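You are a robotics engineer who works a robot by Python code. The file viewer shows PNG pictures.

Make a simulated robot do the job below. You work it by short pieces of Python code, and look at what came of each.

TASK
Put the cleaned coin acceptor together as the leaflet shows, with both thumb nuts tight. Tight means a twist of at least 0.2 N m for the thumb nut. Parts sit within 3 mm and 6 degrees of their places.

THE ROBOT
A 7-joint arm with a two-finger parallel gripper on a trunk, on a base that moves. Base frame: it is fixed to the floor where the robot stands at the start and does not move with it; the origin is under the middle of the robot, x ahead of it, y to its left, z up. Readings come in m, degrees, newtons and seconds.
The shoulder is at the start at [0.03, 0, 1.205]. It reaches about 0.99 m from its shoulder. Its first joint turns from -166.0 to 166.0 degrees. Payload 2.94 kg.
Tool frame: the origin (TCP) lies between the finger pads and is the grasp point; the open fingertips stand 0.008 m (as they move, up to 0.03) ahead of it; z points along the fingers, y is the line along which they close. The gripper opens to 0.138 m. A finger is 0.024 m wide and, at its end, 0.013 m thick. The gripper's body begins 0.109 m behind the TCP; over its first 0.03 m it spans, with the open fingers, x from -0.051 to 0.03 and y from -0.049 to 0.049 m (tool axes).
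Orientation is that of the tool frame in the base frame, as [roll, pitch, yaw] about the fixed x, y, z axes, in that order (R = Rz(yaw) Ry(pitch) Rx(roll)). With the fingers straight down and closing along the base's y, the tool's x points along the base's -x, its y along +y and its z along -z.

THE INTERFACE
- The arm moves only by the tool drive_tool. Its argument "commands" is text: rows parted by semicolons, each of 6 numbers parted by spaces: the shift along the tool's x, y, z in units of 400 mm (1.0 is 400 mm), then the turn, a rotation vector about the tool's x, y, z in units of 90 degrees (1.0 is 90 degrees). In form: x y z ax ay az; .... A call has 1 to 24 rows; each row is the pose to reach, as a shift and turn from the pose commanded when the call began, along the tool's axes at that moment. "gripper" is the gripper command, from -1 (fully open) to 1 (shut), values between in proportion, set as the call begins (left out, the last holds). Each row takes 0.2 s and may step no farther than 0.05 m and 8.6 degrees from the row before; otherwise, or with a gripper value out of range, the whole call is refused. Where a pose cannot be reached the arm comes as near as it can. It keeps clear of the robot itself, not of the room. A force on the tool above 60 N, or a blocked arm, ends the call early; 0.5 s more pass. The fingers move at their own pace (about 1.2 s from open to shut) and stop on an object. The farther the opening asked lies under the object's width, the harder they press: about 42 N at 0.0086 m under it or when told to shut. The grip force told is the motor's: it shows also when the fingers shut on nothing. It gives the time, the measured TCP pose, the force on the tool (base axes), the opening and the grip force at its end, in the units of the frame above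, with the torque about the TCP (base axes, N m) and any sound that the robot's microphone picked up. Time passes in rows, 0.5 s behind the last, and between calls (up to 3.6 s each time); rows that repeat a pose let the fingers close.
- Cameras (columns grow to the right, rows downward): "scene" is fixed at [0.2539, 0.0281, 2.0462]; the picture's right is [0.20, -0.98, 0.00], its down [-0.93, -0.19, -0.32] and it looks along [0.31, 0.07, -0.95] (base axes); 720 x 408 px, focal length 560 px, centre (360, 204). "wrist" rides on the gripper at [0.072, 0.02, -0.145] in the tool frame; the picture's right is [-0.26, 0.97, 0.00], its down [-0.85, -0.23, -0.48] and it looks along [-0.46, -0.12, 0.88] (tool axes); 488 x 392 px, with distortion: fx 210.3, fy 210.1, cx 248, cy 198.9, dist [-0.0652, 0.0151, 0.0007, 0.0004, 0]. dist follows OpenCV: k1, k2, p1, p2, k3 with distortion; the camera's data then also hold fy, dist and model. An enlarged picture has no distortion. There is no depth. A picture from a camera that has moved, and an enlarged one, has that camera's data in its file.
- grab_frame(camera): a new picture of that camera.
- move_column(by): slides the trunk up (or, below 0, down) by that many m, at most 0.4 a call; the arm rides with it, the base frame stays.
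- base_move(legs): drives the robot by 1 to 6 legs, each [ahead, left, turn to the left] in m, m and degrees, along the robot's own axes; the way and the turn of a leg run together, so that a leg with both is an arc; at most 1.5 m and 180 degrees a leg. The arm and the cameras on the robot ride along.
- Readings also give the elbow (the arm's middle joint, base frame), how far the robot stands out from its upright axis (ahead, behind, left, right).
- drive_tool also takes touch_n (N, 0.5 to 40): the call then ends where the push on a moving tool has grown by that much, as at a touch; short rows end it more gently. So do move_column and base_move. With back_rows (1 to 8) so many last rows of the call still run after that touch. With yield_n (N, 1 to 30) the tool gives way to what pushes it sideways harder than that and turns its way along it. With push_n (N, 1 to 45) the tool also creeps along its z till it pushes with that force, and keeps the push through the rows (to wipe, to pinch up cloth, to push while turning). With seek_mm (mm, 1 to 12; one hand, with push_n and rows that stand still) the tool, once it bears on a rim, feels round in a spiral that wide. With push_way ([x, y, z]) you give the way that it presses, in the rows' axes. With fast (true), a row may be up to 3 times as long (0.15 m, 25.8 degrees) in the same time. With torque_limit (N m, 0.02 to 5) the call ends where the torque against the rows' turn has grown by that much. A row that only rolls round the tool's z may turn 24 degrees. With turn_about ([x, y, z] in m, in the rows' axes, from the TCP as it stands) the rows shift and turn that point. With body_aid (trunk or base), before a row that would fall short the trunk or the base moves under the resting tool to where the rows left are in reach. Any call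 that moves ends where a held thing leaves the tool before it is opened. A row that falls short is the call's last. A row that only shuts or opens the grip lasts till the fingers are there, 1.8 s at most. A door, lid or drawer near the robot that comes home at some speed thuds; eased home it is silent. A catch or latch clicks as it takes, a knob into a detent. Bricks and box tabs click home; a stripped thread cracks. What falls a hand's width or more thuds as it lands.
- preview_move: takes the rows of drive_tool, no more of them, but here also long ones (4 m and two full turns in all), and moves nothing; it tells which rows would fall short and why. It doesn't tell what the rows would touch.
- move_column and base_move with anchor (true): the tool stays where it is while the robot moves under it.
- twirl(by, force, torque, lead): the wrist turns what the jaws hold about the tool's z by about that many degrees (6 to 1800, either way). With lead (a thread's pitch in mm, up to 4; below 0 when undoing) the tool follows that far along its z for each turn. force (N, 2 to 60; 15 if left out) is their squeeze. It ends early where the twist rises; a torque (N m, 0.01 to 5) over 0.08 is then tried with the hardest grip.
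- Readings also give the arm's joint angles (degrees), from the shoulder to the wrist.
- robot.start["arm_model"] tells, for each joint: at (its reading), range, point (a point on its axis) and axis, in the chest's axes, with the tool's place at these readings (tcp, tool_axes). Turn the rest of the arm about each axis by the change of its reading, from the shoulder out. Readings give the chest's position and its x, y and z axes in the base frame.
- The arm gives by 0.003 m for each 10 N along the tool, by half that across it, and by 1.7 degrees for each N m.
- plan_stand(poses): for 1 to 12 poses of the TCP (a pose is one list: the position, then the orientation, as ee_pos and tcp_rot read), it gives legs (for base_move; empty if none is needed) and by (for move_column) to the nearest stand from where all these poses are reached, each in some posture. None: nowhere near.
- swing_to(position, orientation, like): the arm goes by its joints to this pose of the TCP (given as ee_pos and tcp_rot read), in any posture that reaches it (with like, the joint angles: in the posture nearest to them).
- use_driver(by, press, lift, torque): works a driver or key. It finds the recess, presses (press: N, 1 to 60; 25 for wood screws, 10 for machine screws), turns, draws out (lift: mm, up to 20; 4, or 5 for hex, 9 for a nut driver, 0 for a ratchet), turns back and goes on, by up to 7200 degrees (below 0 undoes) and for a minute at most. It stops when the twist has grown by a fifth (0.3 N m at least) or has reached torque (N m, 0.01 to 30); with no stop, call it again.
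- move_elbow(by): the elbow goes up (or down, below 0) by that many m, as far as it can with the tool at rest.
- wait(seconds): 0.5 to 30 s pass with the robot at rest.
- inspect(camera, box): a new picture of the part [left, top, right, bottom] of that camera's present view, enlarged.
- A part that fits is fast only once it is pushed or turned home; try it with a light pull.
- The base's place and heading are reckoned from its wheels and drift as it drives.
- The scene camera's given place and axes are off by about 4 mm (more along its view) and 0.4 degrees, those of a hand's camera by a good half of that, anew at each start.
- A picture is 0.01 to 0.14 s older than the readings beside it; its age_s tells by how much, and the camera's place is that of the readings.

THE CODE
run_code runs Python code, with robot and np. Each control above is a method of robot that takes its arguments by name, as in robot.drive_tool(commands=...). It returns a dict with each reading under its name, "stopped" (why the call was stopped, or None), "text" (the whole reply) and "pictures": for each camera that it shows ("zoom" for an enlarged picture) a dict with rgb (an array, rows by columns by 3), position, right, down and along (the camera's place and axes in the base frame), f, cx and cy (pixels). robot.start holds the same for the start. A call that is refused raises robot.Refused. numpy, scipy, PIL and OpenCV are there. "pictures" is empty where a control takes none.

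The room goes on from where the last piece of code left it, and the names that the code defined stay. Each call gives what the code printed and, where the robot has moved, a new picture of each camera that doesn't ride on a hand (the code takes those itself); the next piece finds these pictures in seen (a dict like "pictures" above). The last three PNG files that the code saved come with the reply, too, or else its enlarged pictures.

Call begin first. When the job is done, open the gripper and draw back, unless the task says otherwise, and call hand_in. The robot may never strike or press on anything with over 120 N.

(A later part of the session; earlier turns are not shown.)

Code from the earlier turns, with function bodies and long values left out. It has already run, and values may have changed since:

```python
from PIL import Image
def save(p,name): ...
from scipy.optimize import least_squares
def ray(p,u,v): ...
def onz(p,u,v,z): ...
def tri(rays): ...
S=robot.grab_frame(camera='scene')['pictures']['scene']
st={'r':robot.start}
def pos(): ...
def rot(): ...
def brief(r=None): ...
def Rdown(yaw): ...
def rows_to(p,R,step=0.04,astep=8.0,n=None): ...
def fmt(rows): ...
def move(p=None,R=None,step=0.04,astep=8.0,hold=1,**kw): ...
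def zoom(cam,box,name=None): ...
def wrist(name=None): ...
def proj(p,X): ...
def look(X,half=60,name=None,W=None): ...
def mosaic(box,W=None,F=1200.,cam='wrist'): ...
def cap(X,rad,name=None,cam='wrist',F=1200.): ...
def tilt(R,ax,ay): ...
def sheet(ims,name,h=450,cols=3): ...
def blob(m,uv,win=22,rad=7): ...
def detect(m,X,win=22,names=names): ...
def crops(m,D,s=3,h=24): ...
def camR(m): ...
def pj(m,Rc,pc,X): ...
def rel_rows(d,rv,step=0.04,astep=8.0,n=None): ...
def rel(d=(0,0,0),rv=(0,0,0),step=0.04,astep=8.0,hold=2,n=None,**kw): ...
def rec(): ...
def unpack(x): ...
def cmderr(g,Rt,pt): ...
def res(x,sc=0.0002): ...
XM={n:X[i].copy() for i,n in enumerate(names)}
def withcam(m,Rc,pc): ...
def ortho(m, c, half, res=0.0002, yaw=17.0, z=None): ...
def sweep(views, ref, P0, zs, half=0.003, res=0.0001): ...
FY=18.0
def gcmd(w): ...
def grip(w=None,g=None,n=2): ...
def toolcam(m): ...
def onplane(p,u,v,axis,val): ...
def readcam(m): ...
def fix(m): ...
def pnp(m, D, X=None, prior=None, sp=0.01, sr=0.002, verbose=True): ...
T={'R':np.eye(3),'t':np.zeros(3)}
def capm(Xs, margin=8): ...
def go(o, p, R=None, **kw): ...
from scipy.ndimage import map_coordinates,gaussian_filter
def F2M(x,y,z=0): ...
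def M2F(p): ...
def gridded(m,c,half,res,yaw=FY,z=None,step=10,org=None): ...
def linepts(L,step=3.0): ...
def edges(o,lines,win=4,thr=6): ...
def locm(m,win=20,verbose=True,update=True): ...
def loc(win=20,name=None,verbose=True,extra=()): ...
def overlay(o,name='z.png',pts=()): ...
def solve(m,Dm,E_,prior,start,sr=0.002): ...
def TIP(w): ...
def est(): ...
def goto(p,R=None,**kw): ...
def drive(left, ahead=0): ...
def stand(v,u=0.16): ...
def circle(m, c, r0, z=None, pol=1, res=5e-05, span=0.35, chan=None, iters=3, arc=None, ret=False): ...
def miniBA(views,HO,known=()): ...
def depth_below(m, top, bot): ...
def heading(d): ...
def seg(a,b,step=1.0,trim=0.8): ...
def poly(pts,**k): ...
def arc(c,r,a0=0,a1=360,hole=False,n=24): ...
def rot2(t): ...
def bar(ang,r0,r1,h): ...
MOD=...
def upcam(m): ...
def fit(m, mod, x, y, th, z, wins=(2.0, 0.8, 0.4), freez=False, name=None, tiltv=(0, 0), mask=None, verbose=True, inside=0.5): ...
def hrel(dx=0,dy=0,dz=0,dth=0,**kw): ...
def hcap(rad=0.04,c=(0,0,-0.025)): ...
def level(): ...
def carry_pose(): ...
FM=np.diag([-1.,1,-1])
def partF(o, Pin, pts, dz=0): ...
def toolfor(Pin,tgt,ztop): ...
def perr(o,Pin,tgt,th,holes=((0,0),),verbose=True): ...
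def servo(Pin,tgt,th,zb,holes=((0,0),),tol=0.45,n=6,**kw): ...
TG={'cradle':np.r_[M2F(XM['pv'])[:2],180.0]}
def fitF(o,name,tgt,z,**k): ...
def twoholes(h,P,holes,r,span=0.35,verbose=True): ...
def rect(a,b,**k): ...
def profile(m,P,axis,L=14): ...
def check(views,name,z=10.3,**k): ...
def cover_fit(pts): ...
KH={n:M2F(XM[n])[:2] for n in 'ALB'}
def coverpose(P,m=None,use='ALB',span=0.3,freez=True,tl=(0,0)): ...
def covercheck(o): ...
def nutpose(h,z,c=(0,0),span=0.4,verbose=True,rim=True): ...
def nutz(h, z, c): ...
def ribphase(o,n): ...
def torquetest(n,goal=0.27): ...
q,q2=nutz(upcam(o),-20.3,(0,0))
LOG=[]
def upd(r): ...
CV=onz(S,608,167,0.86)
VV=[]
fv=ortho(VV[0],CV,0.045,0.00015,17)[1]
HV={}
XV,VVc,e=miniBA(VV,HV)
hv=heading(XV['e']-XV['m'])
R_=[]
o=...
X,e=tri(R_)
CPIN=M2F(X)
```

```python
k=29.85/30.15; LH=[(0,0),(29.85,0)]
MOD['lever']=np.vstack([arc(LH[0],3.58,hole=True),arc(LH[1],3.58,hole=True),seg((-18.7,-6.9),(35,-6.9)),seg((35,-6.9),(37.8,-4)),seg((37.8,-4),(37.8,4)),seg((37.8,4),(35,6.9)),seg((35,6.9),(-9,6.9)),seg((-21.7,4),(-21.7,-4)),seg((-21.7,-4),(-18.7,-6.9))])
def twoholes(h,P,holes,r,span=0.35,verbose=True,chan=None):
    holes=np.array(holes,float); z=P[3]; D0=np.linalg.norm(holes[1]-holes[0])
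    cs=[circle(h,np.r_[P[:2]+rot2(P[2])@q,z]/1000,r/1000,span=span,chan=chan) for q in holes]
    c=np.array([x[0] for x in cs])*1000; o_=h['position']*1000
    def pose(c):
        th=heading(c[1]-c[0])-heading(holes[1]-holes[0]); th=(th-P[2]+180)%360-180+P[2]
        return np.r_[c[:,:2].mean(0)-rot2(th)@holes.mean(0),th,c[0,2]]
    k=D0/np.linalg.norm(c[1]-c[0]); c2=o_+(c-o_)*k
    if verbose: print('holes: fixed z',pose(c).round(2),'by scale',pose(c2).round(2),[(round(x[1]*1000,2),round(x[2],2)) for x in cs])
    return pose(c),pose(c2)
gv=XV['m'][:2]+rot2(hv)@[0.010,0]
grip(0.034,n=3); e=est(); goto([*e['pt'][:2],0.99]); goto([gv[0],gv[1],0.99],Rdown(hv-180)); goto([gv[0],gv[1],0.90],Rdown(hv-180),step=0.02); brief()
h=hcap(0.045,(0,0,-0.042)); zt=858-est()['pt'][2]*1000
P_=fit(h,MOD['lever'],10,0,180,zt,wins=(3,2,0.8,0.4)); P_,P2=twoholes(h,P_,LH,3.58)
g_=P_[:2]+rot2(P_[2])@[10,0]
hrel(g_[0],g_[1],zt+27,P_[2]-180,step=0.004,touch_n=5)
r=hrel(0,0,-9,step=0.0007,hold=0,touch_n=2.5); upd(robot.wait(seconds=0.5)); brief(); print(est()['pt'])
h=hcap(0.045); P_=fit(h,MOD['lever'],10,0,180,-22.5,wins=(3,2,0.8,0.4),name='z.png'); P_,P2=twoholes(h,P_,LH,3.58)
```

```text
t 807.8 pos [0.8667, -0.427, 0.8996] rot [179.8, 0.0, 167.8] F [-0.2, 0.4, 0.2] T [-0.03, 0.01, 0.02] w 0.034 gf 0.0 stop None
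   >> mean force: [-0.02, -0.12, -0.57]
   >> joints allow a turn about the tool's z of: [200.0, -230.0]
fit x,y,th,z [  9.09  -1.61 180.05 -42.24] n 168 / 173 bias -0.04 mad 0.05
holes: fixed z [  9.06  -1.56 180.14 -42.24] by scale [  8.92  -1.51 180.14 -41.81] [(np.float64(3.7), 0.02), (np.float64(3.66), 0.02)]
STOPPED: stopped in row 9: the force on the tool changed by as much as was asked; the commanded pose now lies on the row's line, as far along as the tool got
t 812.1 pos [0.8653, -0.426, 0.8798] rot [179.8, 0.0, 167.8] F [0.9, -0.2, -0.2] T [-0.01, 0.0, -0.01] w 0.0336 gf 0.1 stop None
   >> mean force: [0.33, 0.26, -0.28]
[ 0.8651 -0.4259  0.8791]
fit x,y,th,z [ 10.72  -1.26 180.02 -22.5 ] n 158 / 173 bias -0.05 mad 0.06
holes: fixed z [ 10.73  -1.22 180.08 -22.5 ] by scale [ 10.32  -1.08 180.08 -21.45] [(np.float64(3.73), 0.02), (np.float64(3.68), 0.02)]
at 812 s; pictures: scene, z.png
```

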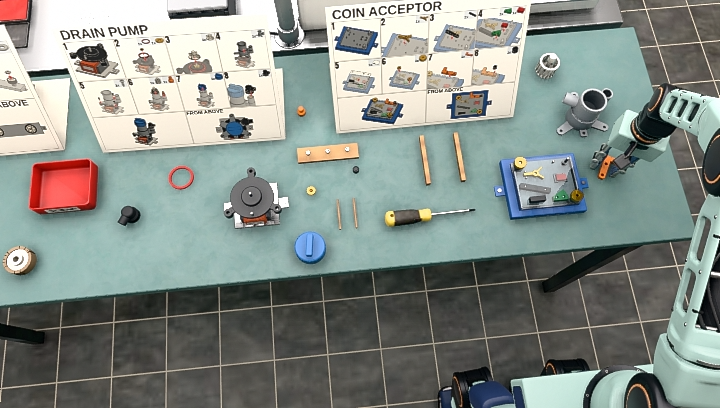

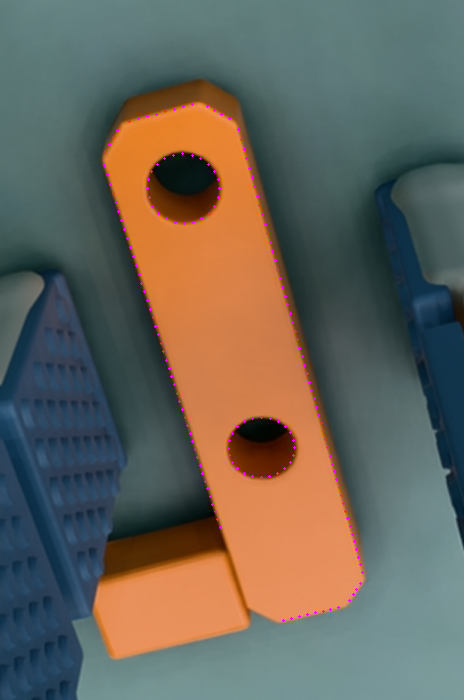

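```python
hrel(0.3,-1.1,1.7); grip(0.019,n=3); h=hcap(0.045); P_,P2=twoholes(h,np.array([10,0,180,-23.8]),LH,3.6)
grip(0.007,n=4); brief(); hrel(0,0,30,step=0.01); brief()
h=hcap(0.045); zt=0.5*(P2[3]-23.8); Pin=fit(h,MOD['lever'],P2[0],0,180,zt,name='z2.png'); twoholes(h,Pin,LH,3.6)
e=est(); goto([*e['pt'][:2],1.0],step=0.025)
TG['lever']=np.r_[KH['L'][0]-29.85+0.05,42.05,0.]
p,R=toolfor(Pin,TG['lever'],85); goto(T['R'].T@(p-T['t']),T['R'].T@R,step=0.025); o=loc(30)
o=servo(Pin,TG['lever'],8,48,LH,tol=1.5,n=3)
Pin=fit(upcam(o),MOD['lever'],*Pin,wins=(0.8,0.4))
o=servo(Pin,TG['lever'],8,34,LH,tol=0.5,n=6); brief(); overlay(o)
```

```text
holes: fixed z [  9.64   0.16 180.07 -23.8 ] by scale [  9.55   0.19 180.07 -23.56] [(np.float64(3.73), 0.02), (np.float64(3.65), 0.01)]
t 815.1 pos [0.865, -0.4286, 0.8817] rot [179.8, 0.0, 167.8] F [0.4, -0.2, 0.6] T [-0.01, 0.03, 0.01] w 0.014 gf 25.9 stop None
   >> mean force: [0.11, -0.04, -0.03]
   >> joints allow a turn about the tool's z of: [200.0, -220.0]
t 816.2 pos [0.8652, -0.4275, 0.9113] rot [179.8, 0.0, 167.8] F [-0.1, 0.0, 0.2] T [-0.02, 0.02, -0.01] w 0.014 gf 25.5 stop None
   >> mean force: [0.13, -0.28, 0.36]
   >> joints allow a turn about the tool's z of: [200.0, -220.0]
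fit x,y,th,z [  9.68   0.23 180.27 -23.68] n 108 / 173 bias -0.05 mad 0.08
holes: fixed z [  9.53   0.17 180.13 -23.68] by scale [  9.74   0.1  180.13 -24.22] [(np.float64(3.89), 0.03), (np.float64(3.71), 0.03)]
loc pins ['w1', 'w2', 'r1', 'r2', 'A'] edges (157, 164) tcp(F) [ 30.4   41.36 111.08] lean/yaw [  0.08   0.03 -89.63]
loc pins ['w1', 'w2', 'r1', 'r2', 'A'] edges (158, 167) tcp(F) [31.78 42.58 79.33] lean/yaw [  0.11   0.05 -89.46]
   hole err [[0.22, 0.46], [0.22, 0.31]] ang -0.27 bottom z [47.64 47.66]
fit x,y,th,z [  9.66   0.12 180.26 -23.68] n 115 / 173 bias -0.06 mad 0.07
loc pins ['w1', 'w2', 'r1', 'A'] edges (162, 183) tcp(F) [31.7  42.17 65.26] lean/yaw [  0.18  -0.14 -90.  ]
   hole err [[0.06, 0.11], [0.06, 0.24]] ang 0.26 bottom z [33.6  33.53]
t 823.0 pos [0.8377, -0.3098, 0.9429] rot [-180.0, 0.0, -71.5] F [-0.3, -0.3, 0.0] T [-0.01, 0.01, 0.0] w 0.014 gf 25.5 stop None
   >> mean force: [0.22, -0.35, -0.23]
   >> joints allow a turn about the tool's z of: [310.0, -120.0]
at 823 s; pictures: scene, z2.png, z.png
```

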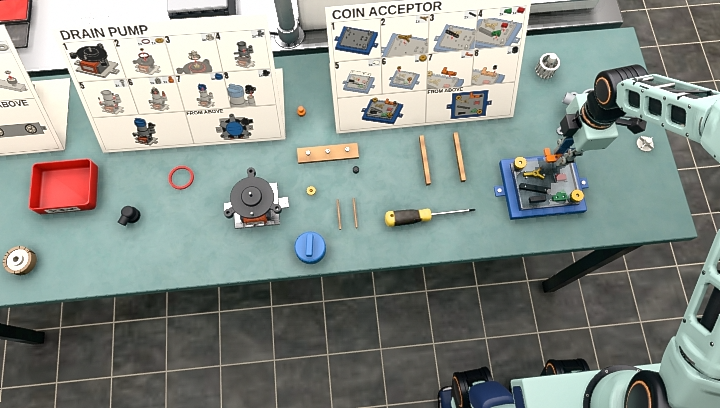

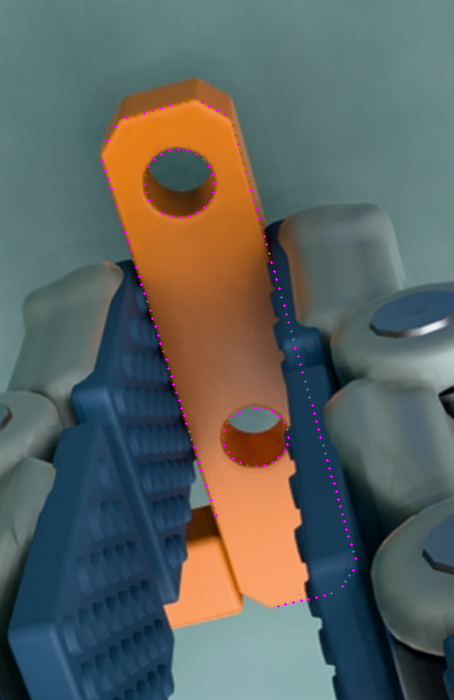

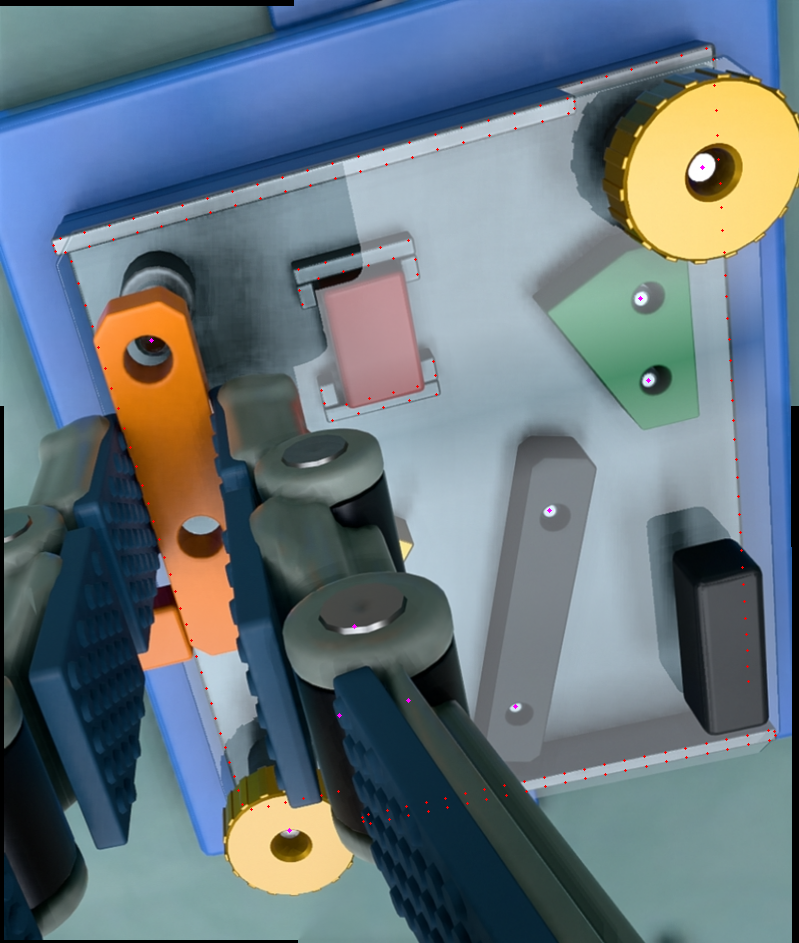

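```python
r=hrel(0,0,-21,step=0.001,hold=0,touch_n=4.5); upd(robot.wait(seconds=0.5)); brief()
o=loc(name='z.png'); P_=fit(upcam(o),MOD['lever'],*Pin,wins=(0.8,0.4)); perr(o,P_,TG['lever'],8,LH)
```

```text
t 827.9 pos [0.8377, -0.3098, 0.9243] rot [-179.9, 0.0, -71.6] F [-0.5, 0.3, 4.1] T [0.03, 0.09, 0.01] w 0.014 gf 24.8 stop None
   >> mean force: [-0.38, -0.46, 4.22]
loc pins ['w1', 'w2', 'r1', 'A'] edges (161, 164) tcp(F) [32.16 41.24 47.67] lean/yaw [  0.14  -0.16 -90.03]
fit x,y,th,z [  9.64   0.16 180.32 -23.68] n 108 / 173 bias -0.07 mad 0.08
   hole err [[0.52, -0.89], [0.52, -0.7]] ang 0.36 bottom z [16.02 15.94]
at 828 s; pictures: scene, z.png
```

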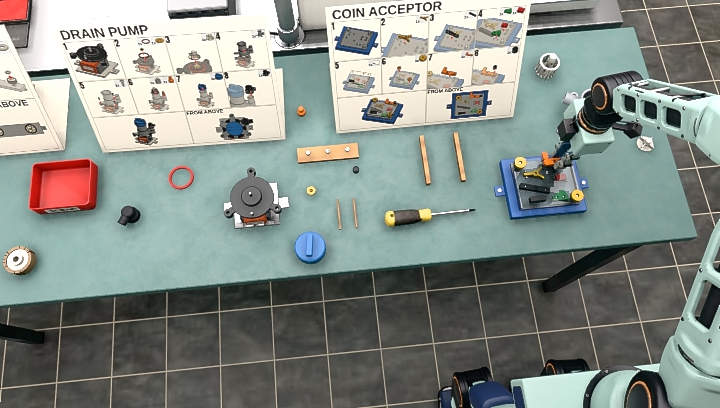

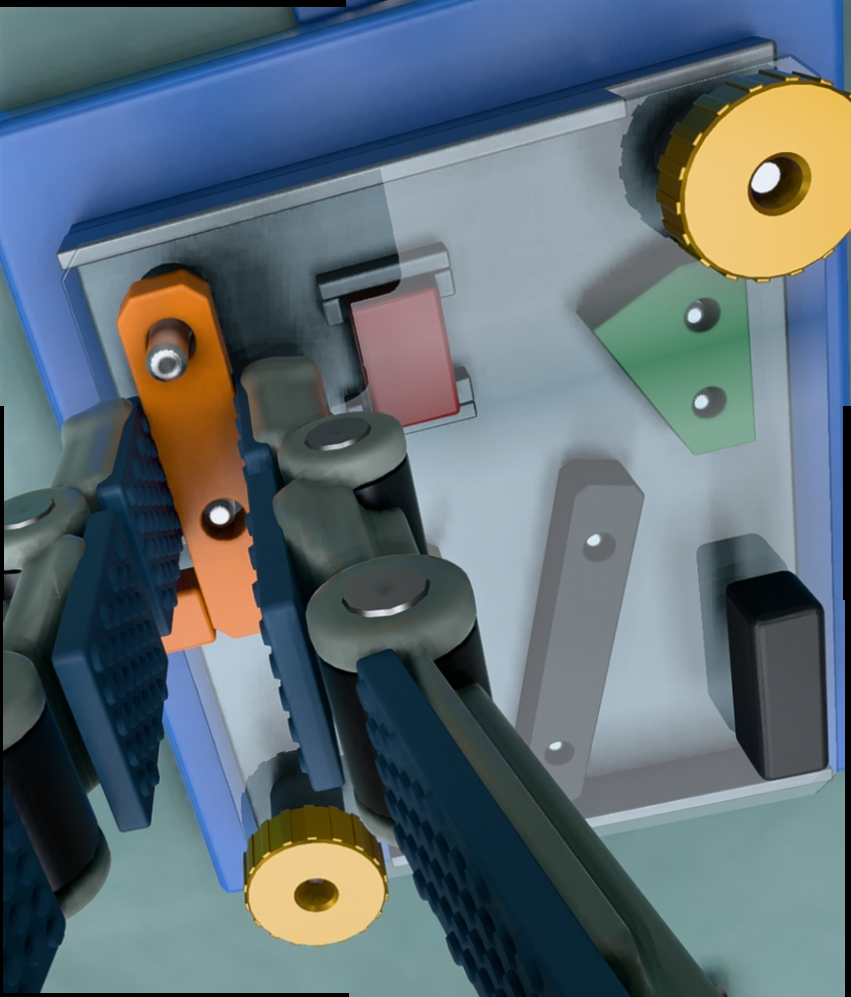

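```python
hrel(0.3,-0.6,1.0); brief(); grip(0.019,n=4); brief()
hrel(0,0,20,step=0.004); hrel(0,0,45,step=0.02); grip(0.10,n=3); o=loc(); VC=[]
for yaw in (FY+90,FY,FY-70):
    go(o,F2M(20,20,95),Rdown(yaw)); o=loc(); VC.append(o)
check(VC,'lever',23.5); save(VC[1],'z.png')
carry_pose(); stand(-0.25,0.165); grip(0.06,n=3)
CP=onz(S,355.5,169.5,0.86); VP=[]; print(CP)
for yaw in (-50,17,85):
    goto([CP[0]-0.005,CP[1],0.99],Rdown(yaw)); goto([CP[0]-0.005,CP[1],0.945],Rdown(yaw)); VP.append(fix(cap(CP,0.035)))
sheet([gridded(m,CP,0.025,0.00008,17,step=5) for m in VP],'sheet.png',600,3)
```

```text
t 828.6 pos [0.8382, -0.311, 0.9245] rot [-179.9, 0.0, -71.5] F [-1.7, -0.4, 5.2] T [0.03, 0.09, 0.0] w 0.014 gf 25.7 stop None
   >> mean force: [-2.05, -0.48, 4.02]
   >> joints allow a turn about the tool's z of: [310.0, -120.0]
t 830.4 pos [0.8381, -0.311, 0.9247] rot [-179.9, -0.1, -71.6] F [-0.2, -0.4, -0.8] T [0.02, 0.01, 0.01] w 0.0193 gf 0.1 stop None
   >> mean force: [0.19, -0.03, 0.03]
   >> joints allow a turn about the tool's z of: [310.0, -120.0]
loc pins ['w1', 'r1', 'r2', 's1', 's2', 'pv', 'A'] edges (184, 192) tcp(F) [ 31.89  42.32 110.93] lean/yaw [  0.2   -0.01 -89.95]
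loc pins ['w1', 'w2', 'r1', 'r2', 's1', 's2', 'pv', 'A'] edges (192, 196) tcp(F) [21.17 20.   95.95] lean/yaw [ -0.23  -0.05 -89.97]
loc pins ['w1', 'w2', 'r1', 'r2', 's1', 's2', 'pv', 'A', 'L'] edges (172, 174) tcp(F) [19.3  20.45 95.11] lean/yaw [0.   0.09 0.07]
loc pins ['w1', 'w2', 'r1', 's1', 's2', 'pv', 'B'] edges (198, 200) tcp(F) [19.64 19.73 94.45] lean/yaw [-0.2   0.18 69.88]
lever off [ 0.52 -0.15] top z 23.87 ang [0.1 0.1 0.1] res [0.04 0.03 0.03]
base [0.2293, -0.182, 18.7] None
[0.7264 0.1366 0.86  ]
at 858 s; pictures: scene, z.png, sheet.png
```

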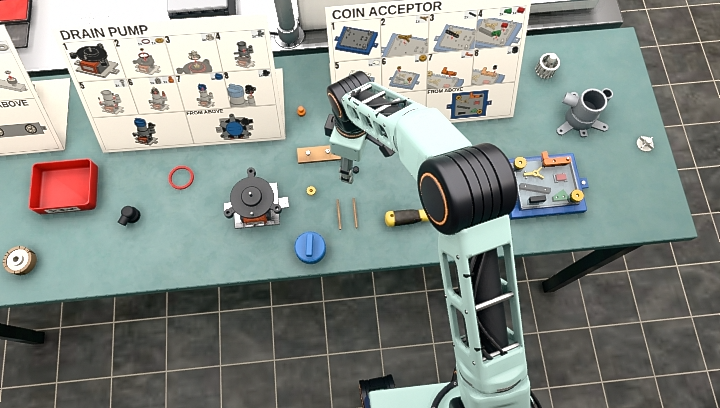

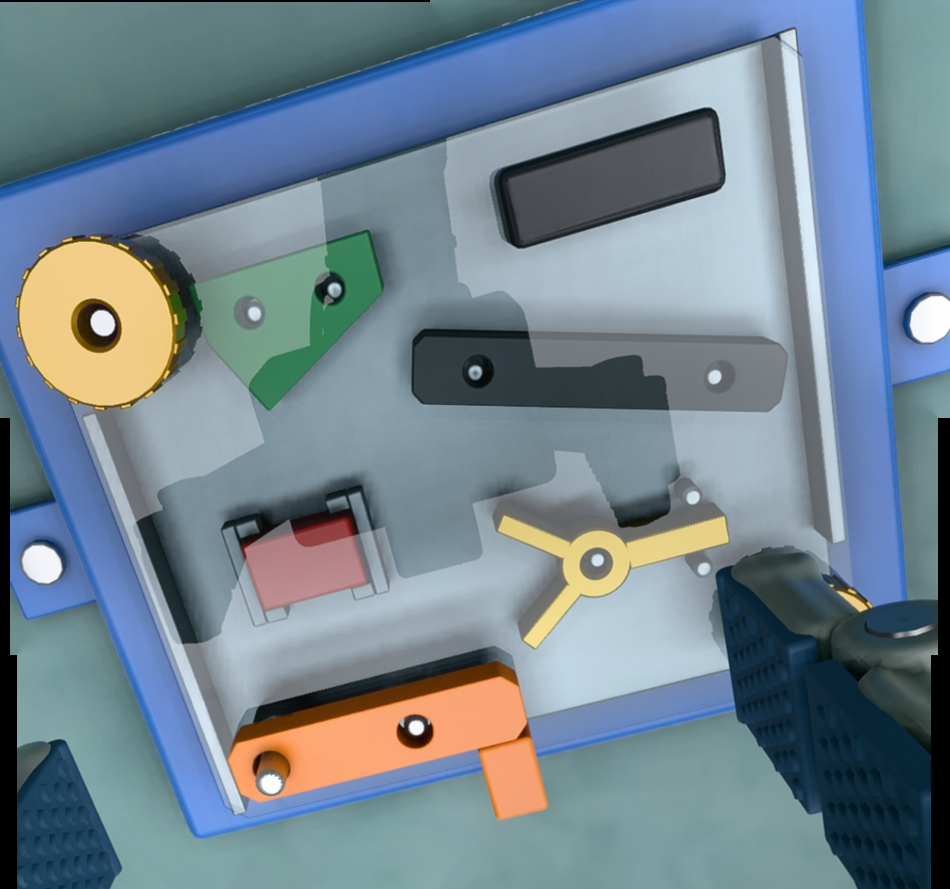

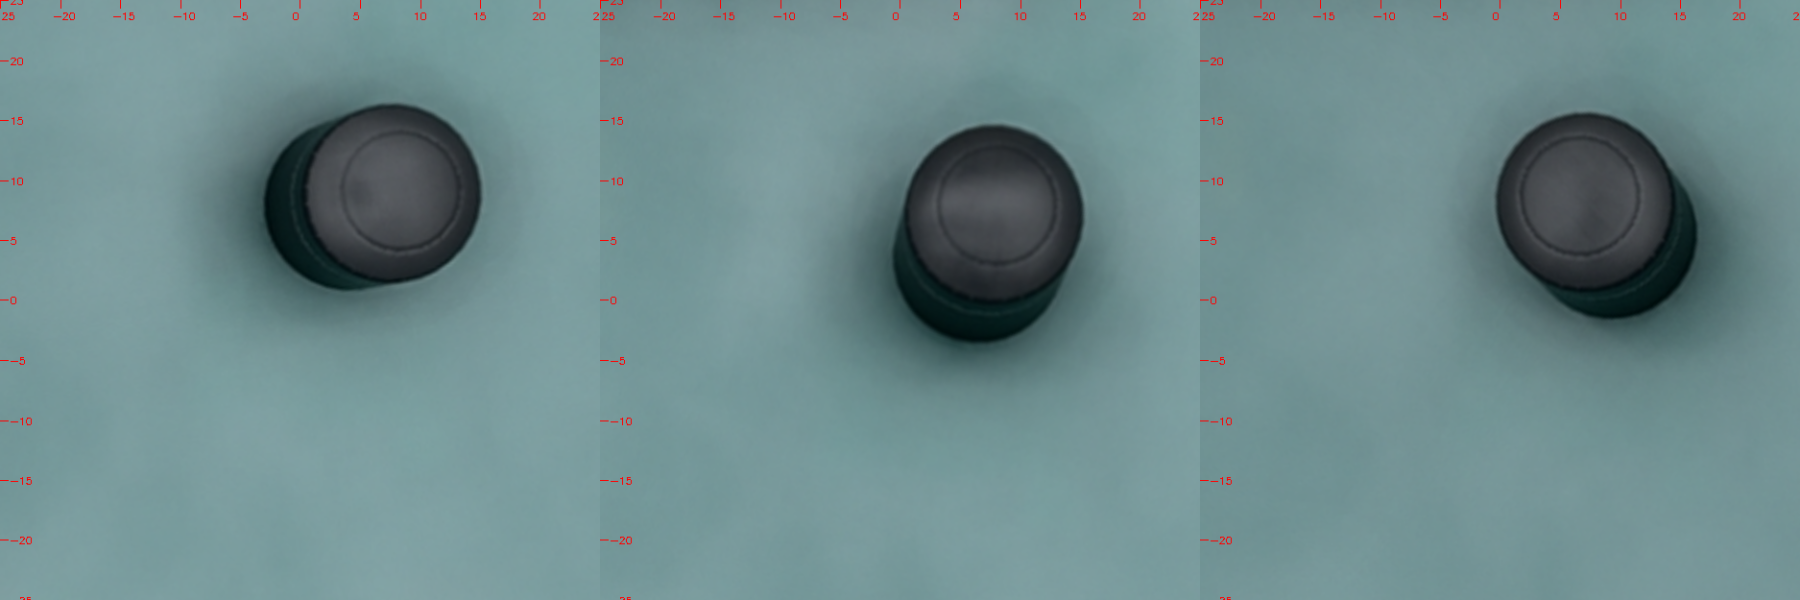

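```python
def ring(m,c,r0,span=0.2):
    # dark thin ring on the plane of c
    c=np.array(c,float); g=gaussian_filter(m['rgb'].astype(np.float32).mean(2),0.8); ang=np.linspace(0,2*np.pi,90,endpoint=False); dirs=np.c_[np.cos(ang),np.sin(ang),0*ang]; r=r0
    for it in range(3):
        sp=span if it==0 else 0.08; rs=np.arange(r*(1-sp)-0.0005,r*(1+sp)+0.0005,0.000025)
        uv=proj(m,(c+dirs[:,None]*rs[None,:,None]).reshape(-1,3)).reshape(len(ang),-1,2); pr=map_coordinates(g,[uv[...,1],uv[...,0]],order=1)
        d=gaussian_filter(pr,(0.7,6),order=(0,2),mode='nearest')[:,20:-20]; re=rs[20:-20][d.argmax(1)]; Pn=c[:2]+dirs[:,:2]*re[:,None]
        s=least_squares(lambda x:(np.linalg.norm(Pn-x[:2],axis=1)-x[2])*1000,[*c[:2],r],loss='cauchy',f_scale=0.08,x_scale=0.001); c[:2]=s.x[:2]; r=s.x[2]
    return c,r,float(np.median(np.abs(s.fun)))
fp_=ortho(VP[0],CP,0.025,0.00008,17)[1]; kk=625/600; R_=[]
for m,q in zip(VP,[(401,191),(397,205),(380,195)]):
    c,r,e=ring(m,fp_(q[0]*kk,q[1]*kk),0.0049); R_.append(ray(m,*proj(m,c))); print(c,r,e)
XC,e=tri(R_); print(XC,e)
grip(0.030,n=3); goto([XC[0],XC[1],0.96],Rdown(17)); goto([XC[0],XC[1],0.90],Rdown(17),step=0.02); brief()
h=hcap(0.025,(0,0,-0.04)); zt=862-est()['pt'][2]*1000
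Image.fromarray(gridded(h,np.array([0,0,zt])/1000,0.02,0.00006,0,step=5)).save('z.png'); print(zt)
```

```text
[0.7376 0.1313 0.86  ] 0.004812800897438947 0.0136920487976591
[0.7363 0.1312 0.86  ] 0.004801771835662209 0.015269006369389004
[0.7367 0.1327 0.86  ] 0.004815463846097397 0.01065033166359683
[0.7365 0.1318 0.8616] [0.000792159529669574, 0.0009139334646213919, 0.0005093917809950975]
t 862.6 pos [0.7348, 0.1322, 0.8997] rot [179.8, -0.3, -162.6] F [0.1, -0.4, -0.6] T [0.01, 0.01, -0.02] w 0.03 gf 0.1 stop None
   >> mean force: [-0.22, 0.0, 0.1]
   >> joints allow a turn about the tool's z of: [190.0, -220.0]
-37.52855686867633
at 863 s; pictures: scene, z.png
```

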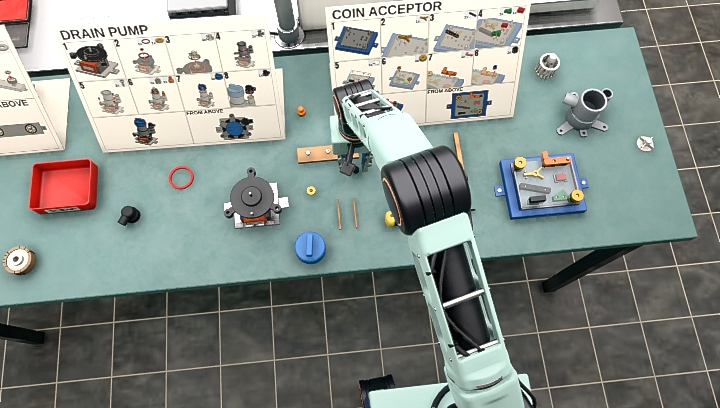

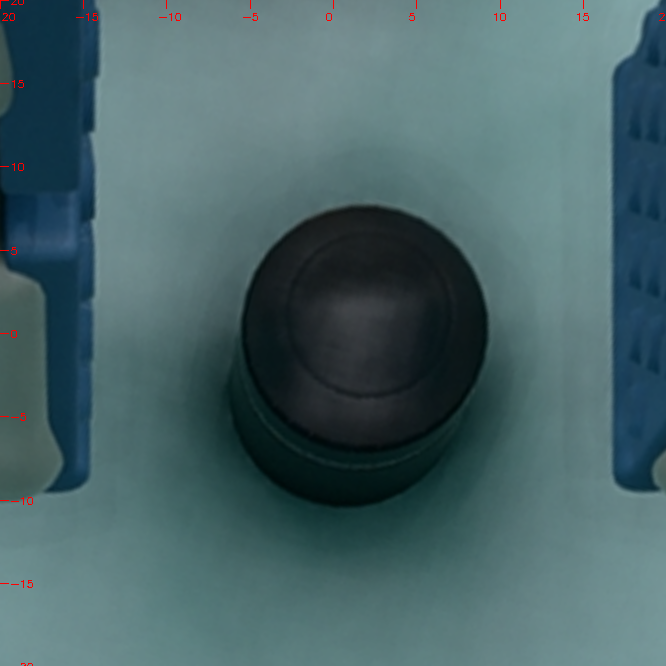

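```python
c,r,e=ring(h,np.array([1.2,-2.2,zt])/1000,0.0048); print(c*1000,r,e)
hrel(c[0]*1000,c[1]*1000,zt+24,step=0.004,touch_n=5)
r=hrel(0,0,-10,step=0.0007,hold=0,touch_n=2.5); upd(robot.wait(seconds=0.5)); brief(); print(est()['pt'])
h=hcap(0.025); HC0=h
def capgeo(h,ztop,zbot,c0=(0,0)):
    c,r,e=ring(h,np.r_[c0,ztop]/1000,0.0048,span=0.3); c,r,e=ring(h,c,0.0048,span=0.1)
    cs,rs,es=circle(h,np.r_[c[:2],(ztop-2)/1000],0.0073,arc=(-85,65),span=0.2)
    cb,rb,eb=circle(h,np.r_[c[:2],zbot/1000],0.0073,arc=(105,225),span=0.2)
    print('ring',(c*1000).round(2),round(r*1000,2),round(e,2),'| shoulder',(cs*1000).round(2),round(rs*1000,2),round(es,2),'| foot',(cb*1000).round(2),round(rb*1000,2),round(eb,2)); return c*1000,r*1000
for zt in (-18.5,-17.5): c,r=capgeo(h,zt,-30.5)
Image.fromarray(gridded(h,np.array([0,0,-18.5])/1000,0.02,0.00006,0,step=5)).save('z.png')
```

```text
[  1.1129  -2.1118 -37.5286] 0.004818229139618781 0.012957729485439575
STOPPED: stopped in row 11: the force on the tool changed by as much as was asked; the commanded pose now lies on the row's line, as far along as the tool got
t 867.2 pos [0.7363, 0.1305, 0.8796] rot [179.8, -0.2, -162.6] F [0.2, -0.7, 1.1] T [-0.01, 0.01, 0.02] w 0.03 gf 0.1 stop None
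   >> mean force: [0.14, -0.33, 0.58]
[0.7365 0.1309 0.8797]
ring [  1.09  -0.8  -18.5 ] 4.85 0.19 | shoulder [ -0.42  -0.28 -20.5 ] 7.5 0.02 | foot [  1.44  -0.86 -30.5 ] 6.41 0.07
ring [  0.44  -0.57 -17.5 ] 5.03 0.3 | shoulder [ -0.84  -0.15 -19.5 ] 7.46 0.02 | foot [ -0.43  -0.27 -30.5 ] 7.53 0.02
at 867 s; pictures: scene, z.png
```

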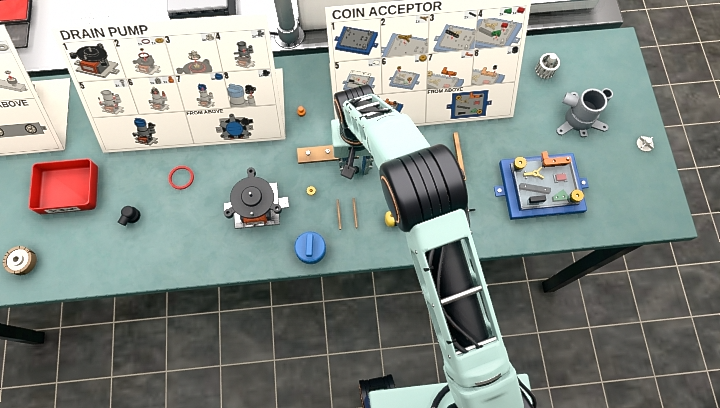

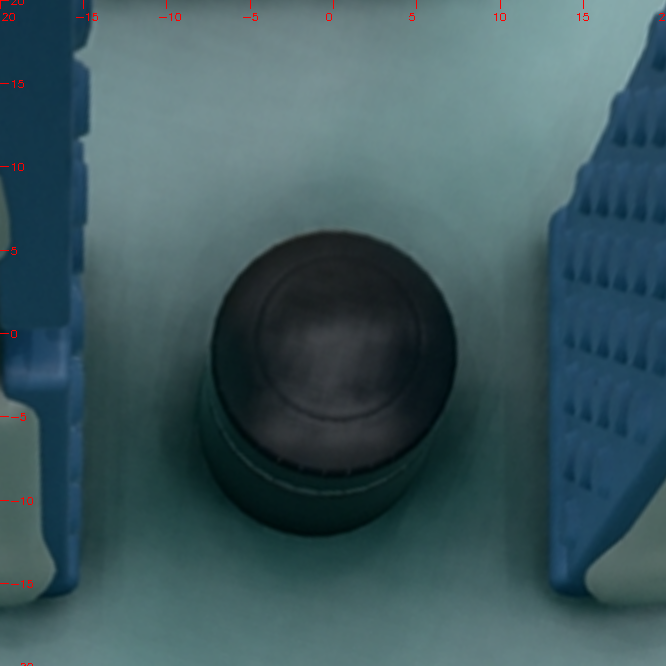

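```python
def cappose(h,zs,c0=(0,0),arcs=(-85,65),arcf=(105,225)):
    cs=np.r_[c0,zs]/1000
    for sp in(0.25,0.1): cs,rs,es=circle(h,cs,0.0075,arc=arcs,span=sp)
    cb,rb,eb=circle(h,np.r_[cs[:2],(zs-10)/1000],0.0075,arc=arcf,span=0.08)
    print('shoulder',(cs*1000).round(2),round(rs*1000,3),round(es,2),'| foot',(cb*1000).round(2),round(rb*1000,3),round(eb,2),'far',(cs[0]+rs)*1000,'near',(cb[0]-rb)*1000); return cs*1000,rs*1000,cb*1000,rb*1000
cappose(HC0,-20.5)
hrel(-0.3,-0.2,2.0); h=hcap(0.025); cappose(h,-22.5); print(est()['pt'])
grip(0.020,n=3); grip(0.010,n=3); grip(0.004,n=3); brief()
h=hcap(0.025); cappose(h,-22.5,arcs=(-50,35),arcf=(140,215))
hrel(0,0,30,step=0.01); brief()
h=hcap(0.025); cs,rs,cb,rb=cappose(h,-22.5,arcs=(-50,35),arcf=(140,215))
Image.fromarray(gridded(h,np.array([0,0,-22.5])/1000,0.02,0.00006,0,step=5)).save('z.png')
```

```text
shoulder [ -0.42  -0.28 -20.5 ] 7.504 0.02 | foot [ -0.45  -0.26 -30.5 ] 7.521 0.02 far 7.083401807594639 near -7.967346797533795
shoulder [ -0.11   1.19 -22.5 ] 7.515 0.02 | foot [ -0.14   1.23 -32.5 ] 7.545 0.01 far 7.405814983128847 near -7.689716310013984
[0.7374 0.1305 0.8815]
t 871.1 pos [0.7374, 0.1311, 0.8809] rot [179.8, -0.2, -162.6] F [0.7, -0.5, -0.2] T [-0.01, 0.02, 0.0] w 0.0147 gf 41.9 stop None
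   >> mean force: [0.03, -0.1, 0.22]
   >> joints allow a turn about the tool's z of: [190.0, -220.0]
shoulder [ -0.01  -0.18 -22.5 ] 7.486 0.02 | foot [ -0.1   -0.12 -32.5 ] 7.524 0.02 far 7.473173028634959 near -7.6245509128392985
t 872.2 pos [0.7354, 0.1305, 0.9104] rot [179.8, -0.3, -162.6] F [-0.3, -0.8, -0.1] T [-0.03, 0.0, 0.0] w 0.0147 gf 41.7 stop None
   >> mean force: [-0.02, 0.04, 0.21]
   >> joints allow a turn about the tool's z of: [190.0, -220.0]
shoulder [ -0.06  -0.17 -22.5 ] 7.542 0.02 | foot [ -0.19  -0.11 -32.5 ] 7.415 0.01 far 7.486668018821137 near -7.606421923965299
at 872 s; pictures: scene, z.png
```

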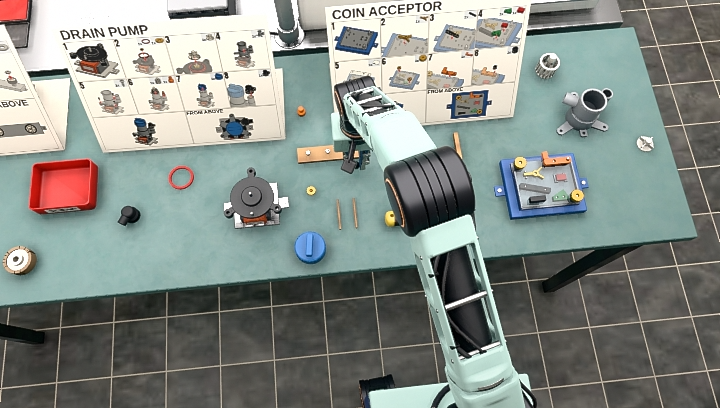

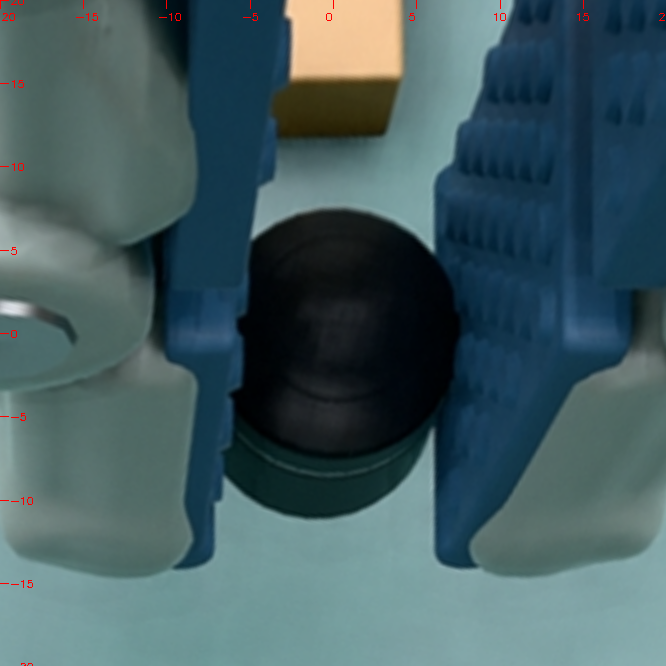

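```python
Pin=np.array([-0.12,-0.14,0,-22.3]); TG['cap']=np.array([51.71,42.05,90.])
carry_pose(); stand(-0.50,0.175)
goto([0.785,-0.285,1.0],Rdown(FY)); o=loc(40)
p,R=toolfor(Pin,TG['cap'],68); go(o,p,R); o=loc()
cappose(upcam(o),-22.5,arcs=(-50,35),arcf=(140,215))
o=servo(Pin,TG['cap'],10,42,tol=1.0,n=3)
o=servo(Pin,TG['cap'],10,34,tol=0.4,n=7); brief(); overlay(o)
```

```text
base [0.3168, -0.4335, 18.8] None
loc pins ['w1', 'w2', 'r1', 'r2', 's1', 's2', 'A'] edges (174, 183) tcp(F) [ -9.18  -2.87 121.77] lean/yaw [-0.03 -0.13  0.34]
loc pins ['w1', 'w2', 'r1', 'r2', 's1', 's2', 'pv', 'A'] edges (205, 206) tcp(F) [52.02 43.53 89.67] lean/yaw [-0.07 -0.08  0.3 ]
shoulder [-23.51   5.47 -22.5 ] 6.52 0.11 | foot [-25.73   4.87 -32.5 ] 5.679 0.06 far -16.98684970489133 near -31.405049212565324
loc pins ['w1', 'w2', 'r1', 'r2', 's1', 's2', 'pv', 'A'] edges (193, 194) tcp(F) [51.18 41.12 75.6 ] lean/yaw [-0.14  0.42 -0.17]
   hole err [[-0.48, -1.28]] ang 0.17 bottom z [43.31]
loc pins ['w1', 'w2', 'r1', 'r2', 's1', 's2', 'pv', 'A'] edges (194, 197) tcp(F) [50.96 42.28 74.72] lean/yaw [ 0.42 -0.06 -0.2 ]
   hole err [[-0.37, 0.15]] ang 0.20 bottom z [42.42]
loc pins ['w1', 'w2', 'r1', 'r2', 's1', 's2', 'pv', 'A'] edges (189, 192) tcp(F) [52.32 42.02 66.59] lean/yaw [-0.07 -0.04  0.35]
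   hole err [[0.71, -0.13]] ang -0.35 bottom z [34.29]
loc pins ['w1', 'w2', 'r1', 'r2', 's1', 's2', 'pv', 'A'] edges (186, 191) tcp(F) [52.18 42.04 65.76] lean/yaw [-0.01 -0.06 -0.18]
   hole err [[0.6, -0.1]] ang 0.18 bottom z [33.46]
loc pins ['w1', 'w2', 'r1', 'r2', 's1', 's2', 'pv', 'A'] edges (189, 190) tcp(F) [51.26 42.03 66.64] lean/yaw [-0.07 -0.05 -0.17]
   hole err [[-0.35, -0.11]] ang 0.17 bottom z [34.34]
t 884.3 pos [0.8455, -0.3266, 0.9437] rot [179.9, 0.0, -161.4] F [0.1, -0.3, 0.3] T [-0.02, 0.04, 0.0] w 0.0147 gf 41.4 stop None
   >> mean force: [-0.35, 0.03, 0.22]
   >> joints allow a turn about the tool's z of: [220.0, -210.0]
at 884 s; pictures: scene, z.png
```

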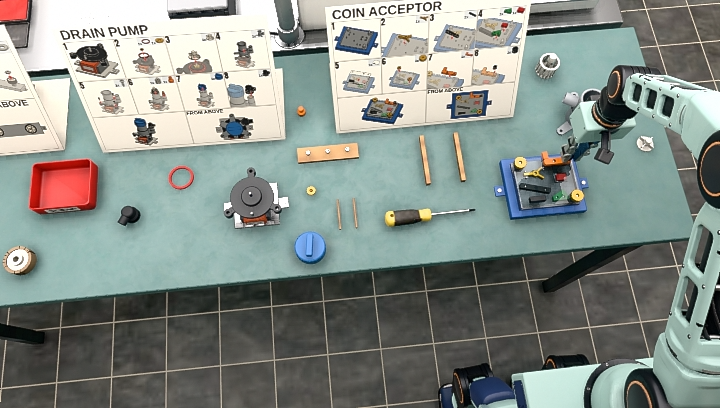

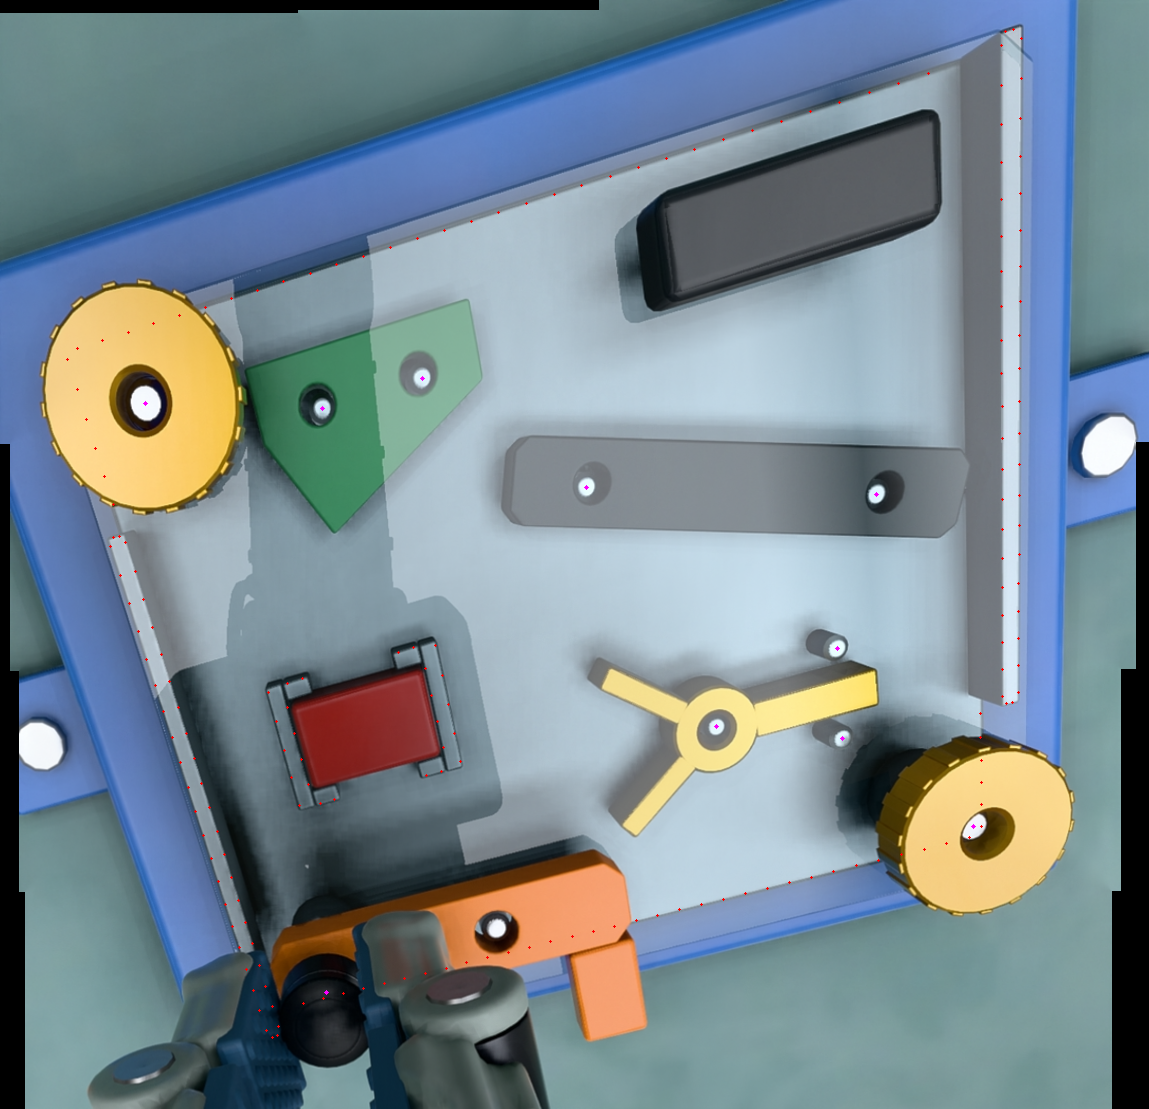

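```python
h=hcap(0.025); cappose(h,-22.5,arcs=(-50,35),arcf=(140,215))
r=hrel(0,0,-13,step=0.0006,hold=0,touch_n=4); upd(robot.wait(seconds=0.5)); brief(); o=loc(); perr(o,Pin,TG['cap'],10)
h=hcap(0.03); cappose(h,-22.5,arcs=(-50,35),arcf=(140,215)); save(h,'z.png')
```

```text
shoulder [  0.06  -0.17 -22.5 ] 7.459 0.02 | foot [ -0.22  -0.12 -32.5 ] 7.398 0.02 far 7.516781107644576 near -7.613662102336973
t 889.4 pos [0.8461, -0.3269, 0.933] rot [180.0, 0.0, -161.4] F [0.3, -1.3, 2.9] T [-0.05, 0.0, -0.01] w 0.0147 gf 41.8 stop None
   >> mean force: [0.36, -1.47, 2.68]
loc pins ['w1', 'w2', 'r1', 'r2', 's1', 's2', 'pv', 'A'] edges (181, 187) tcp(F) [51.15 42.44 56.16] lean/yaw [ 0.02 -0.07 -0.16]
   hole err [[-0.41, 0.32]] ang 0.16 bottom z [23.86]
shoulder [  0.11  -0.17 -22.5 ] 7.415 0.02 | foot [ -0.19  -0.11 -32.5 ] 7.411 0.02 far 7.5247230510271335 near -7.600809550573772
at 889 s; pictures: scene, z.png
```

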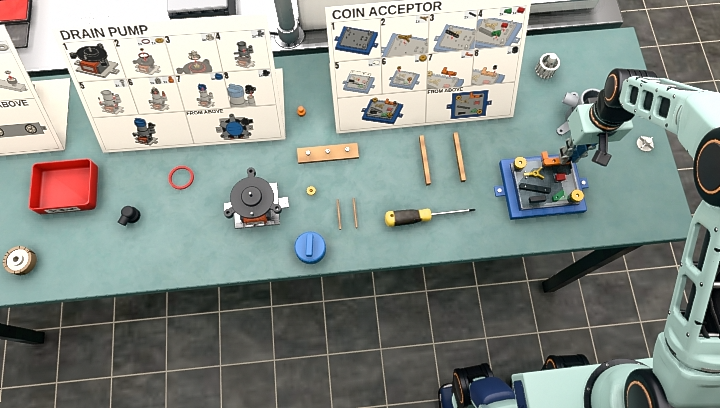

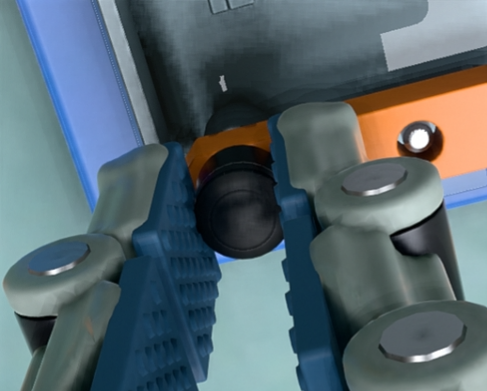

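```python
r=rel(n=10,hold=0,push_n=15); print(r['text']); o=loc(); perr(o,Pin,TG['cap'],10); cappose(hcap(0.025),-22.5,arcs=(-50,35),arcf=(140,215))
for k in range(8):
    r=hrel(0,0,1.0,hold=3); fz=r['mean force'][2]; o=loc(verbose=False); print(k,r['mean force'],M2F(o['pt']).round(2),r['stopped'])
    if fz<-1.5 or (fz<0.8 and M2F(o['pt'])[2]>57.3) or r['stopped']: break
h=hcap(0.03); cappose(h,-22.5,arcs=(-50,35),arcf=(140,215)); save(h,'z.png')
```

```text
SOUND 891.6 heard: snap
time: 891.6
ee_pos: [0.8462, -0.327, 0.9329]
tcp_rot: [179.9, 0.1, -161.4]
wrist_force: [-2.7, 0.1, 15.0]
mean force: [-1.59, -1.25, 14.18]
torque: [-0.05, 0.16, -0.05]
gripper_width: 0.0147
grip_force: 41.4
joint angles: [5.7, 41.3, -3.2, 99.4, 3.5, 39.4, -10.4]
elbow: [0.6014, -0.3646, 1.4509]
joints allow a turn about the tool's z of: [220.0, -210.0]
trunk travel left (down, up): [-0.425, 0.028]
robot x, y, heading: [0.3167, -0.4331, 18.8]
stands out: [0.586, 0.283, 0.283, 0.283]
chest position: [0.3145, -0.4315, 1.2052]
chest axes: [[0.9463, 0.3232, 0.0016], [-0.3232, 0.9463, -0.0002], [-0.0015, -0.0003, 1.0]]
heard: snap
loc pins ['w1', 'w2', 'r1', 'r2', 's1', 's2', 'pv', 'A'] edges (179, 187) tcp(F) [51.27 42.44 56.1 ] lean/yaw [-0.07 -0.17 -0.13]
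   hole err [[-0.34, 0.36]] ang 0.13 bottom z [23.8]
shoulder [  0.08  -0.17 -22.5 ] 7.407 0.01 | foot [ -0.08  -0.1  -32.5 ] 7.559 0.02 far 7.485586936436987 near -7.6341123972744915
0 [-1.6, -1.81, 12.7] [51.21 42.49 56.13] None
1 [-1.17, -2.0, 10.55] [51.24 42.57 56.07] None
2 [-0.36, -1.88, 8.51] [51.23 42.69 56.13] None
3 [1.35, -1.6, 5.64] [51.28 42.62 56.2 ] None
4 [0.19, -1.89, 4.56] [51.38 42.87 56.33] None
5 [0.4, -2.36, 3.01] [51.7  42.99 56.73] None
6 [2.56, -1.71, -0.2] [51.73 42.98 56.7 ] None
7 [2.79, -1.33, -2.22] [51.73 42.98 56.69] None
shoulder [ -0.42  -0.23 -22.5 ] 7.334 0.02 | foot [ -0.85  -0.18 -32.5 ] 7.358 0.02 far 6.912499975492424 near -8.205967724945067
at 899 s; pictures: scene, z.png
```

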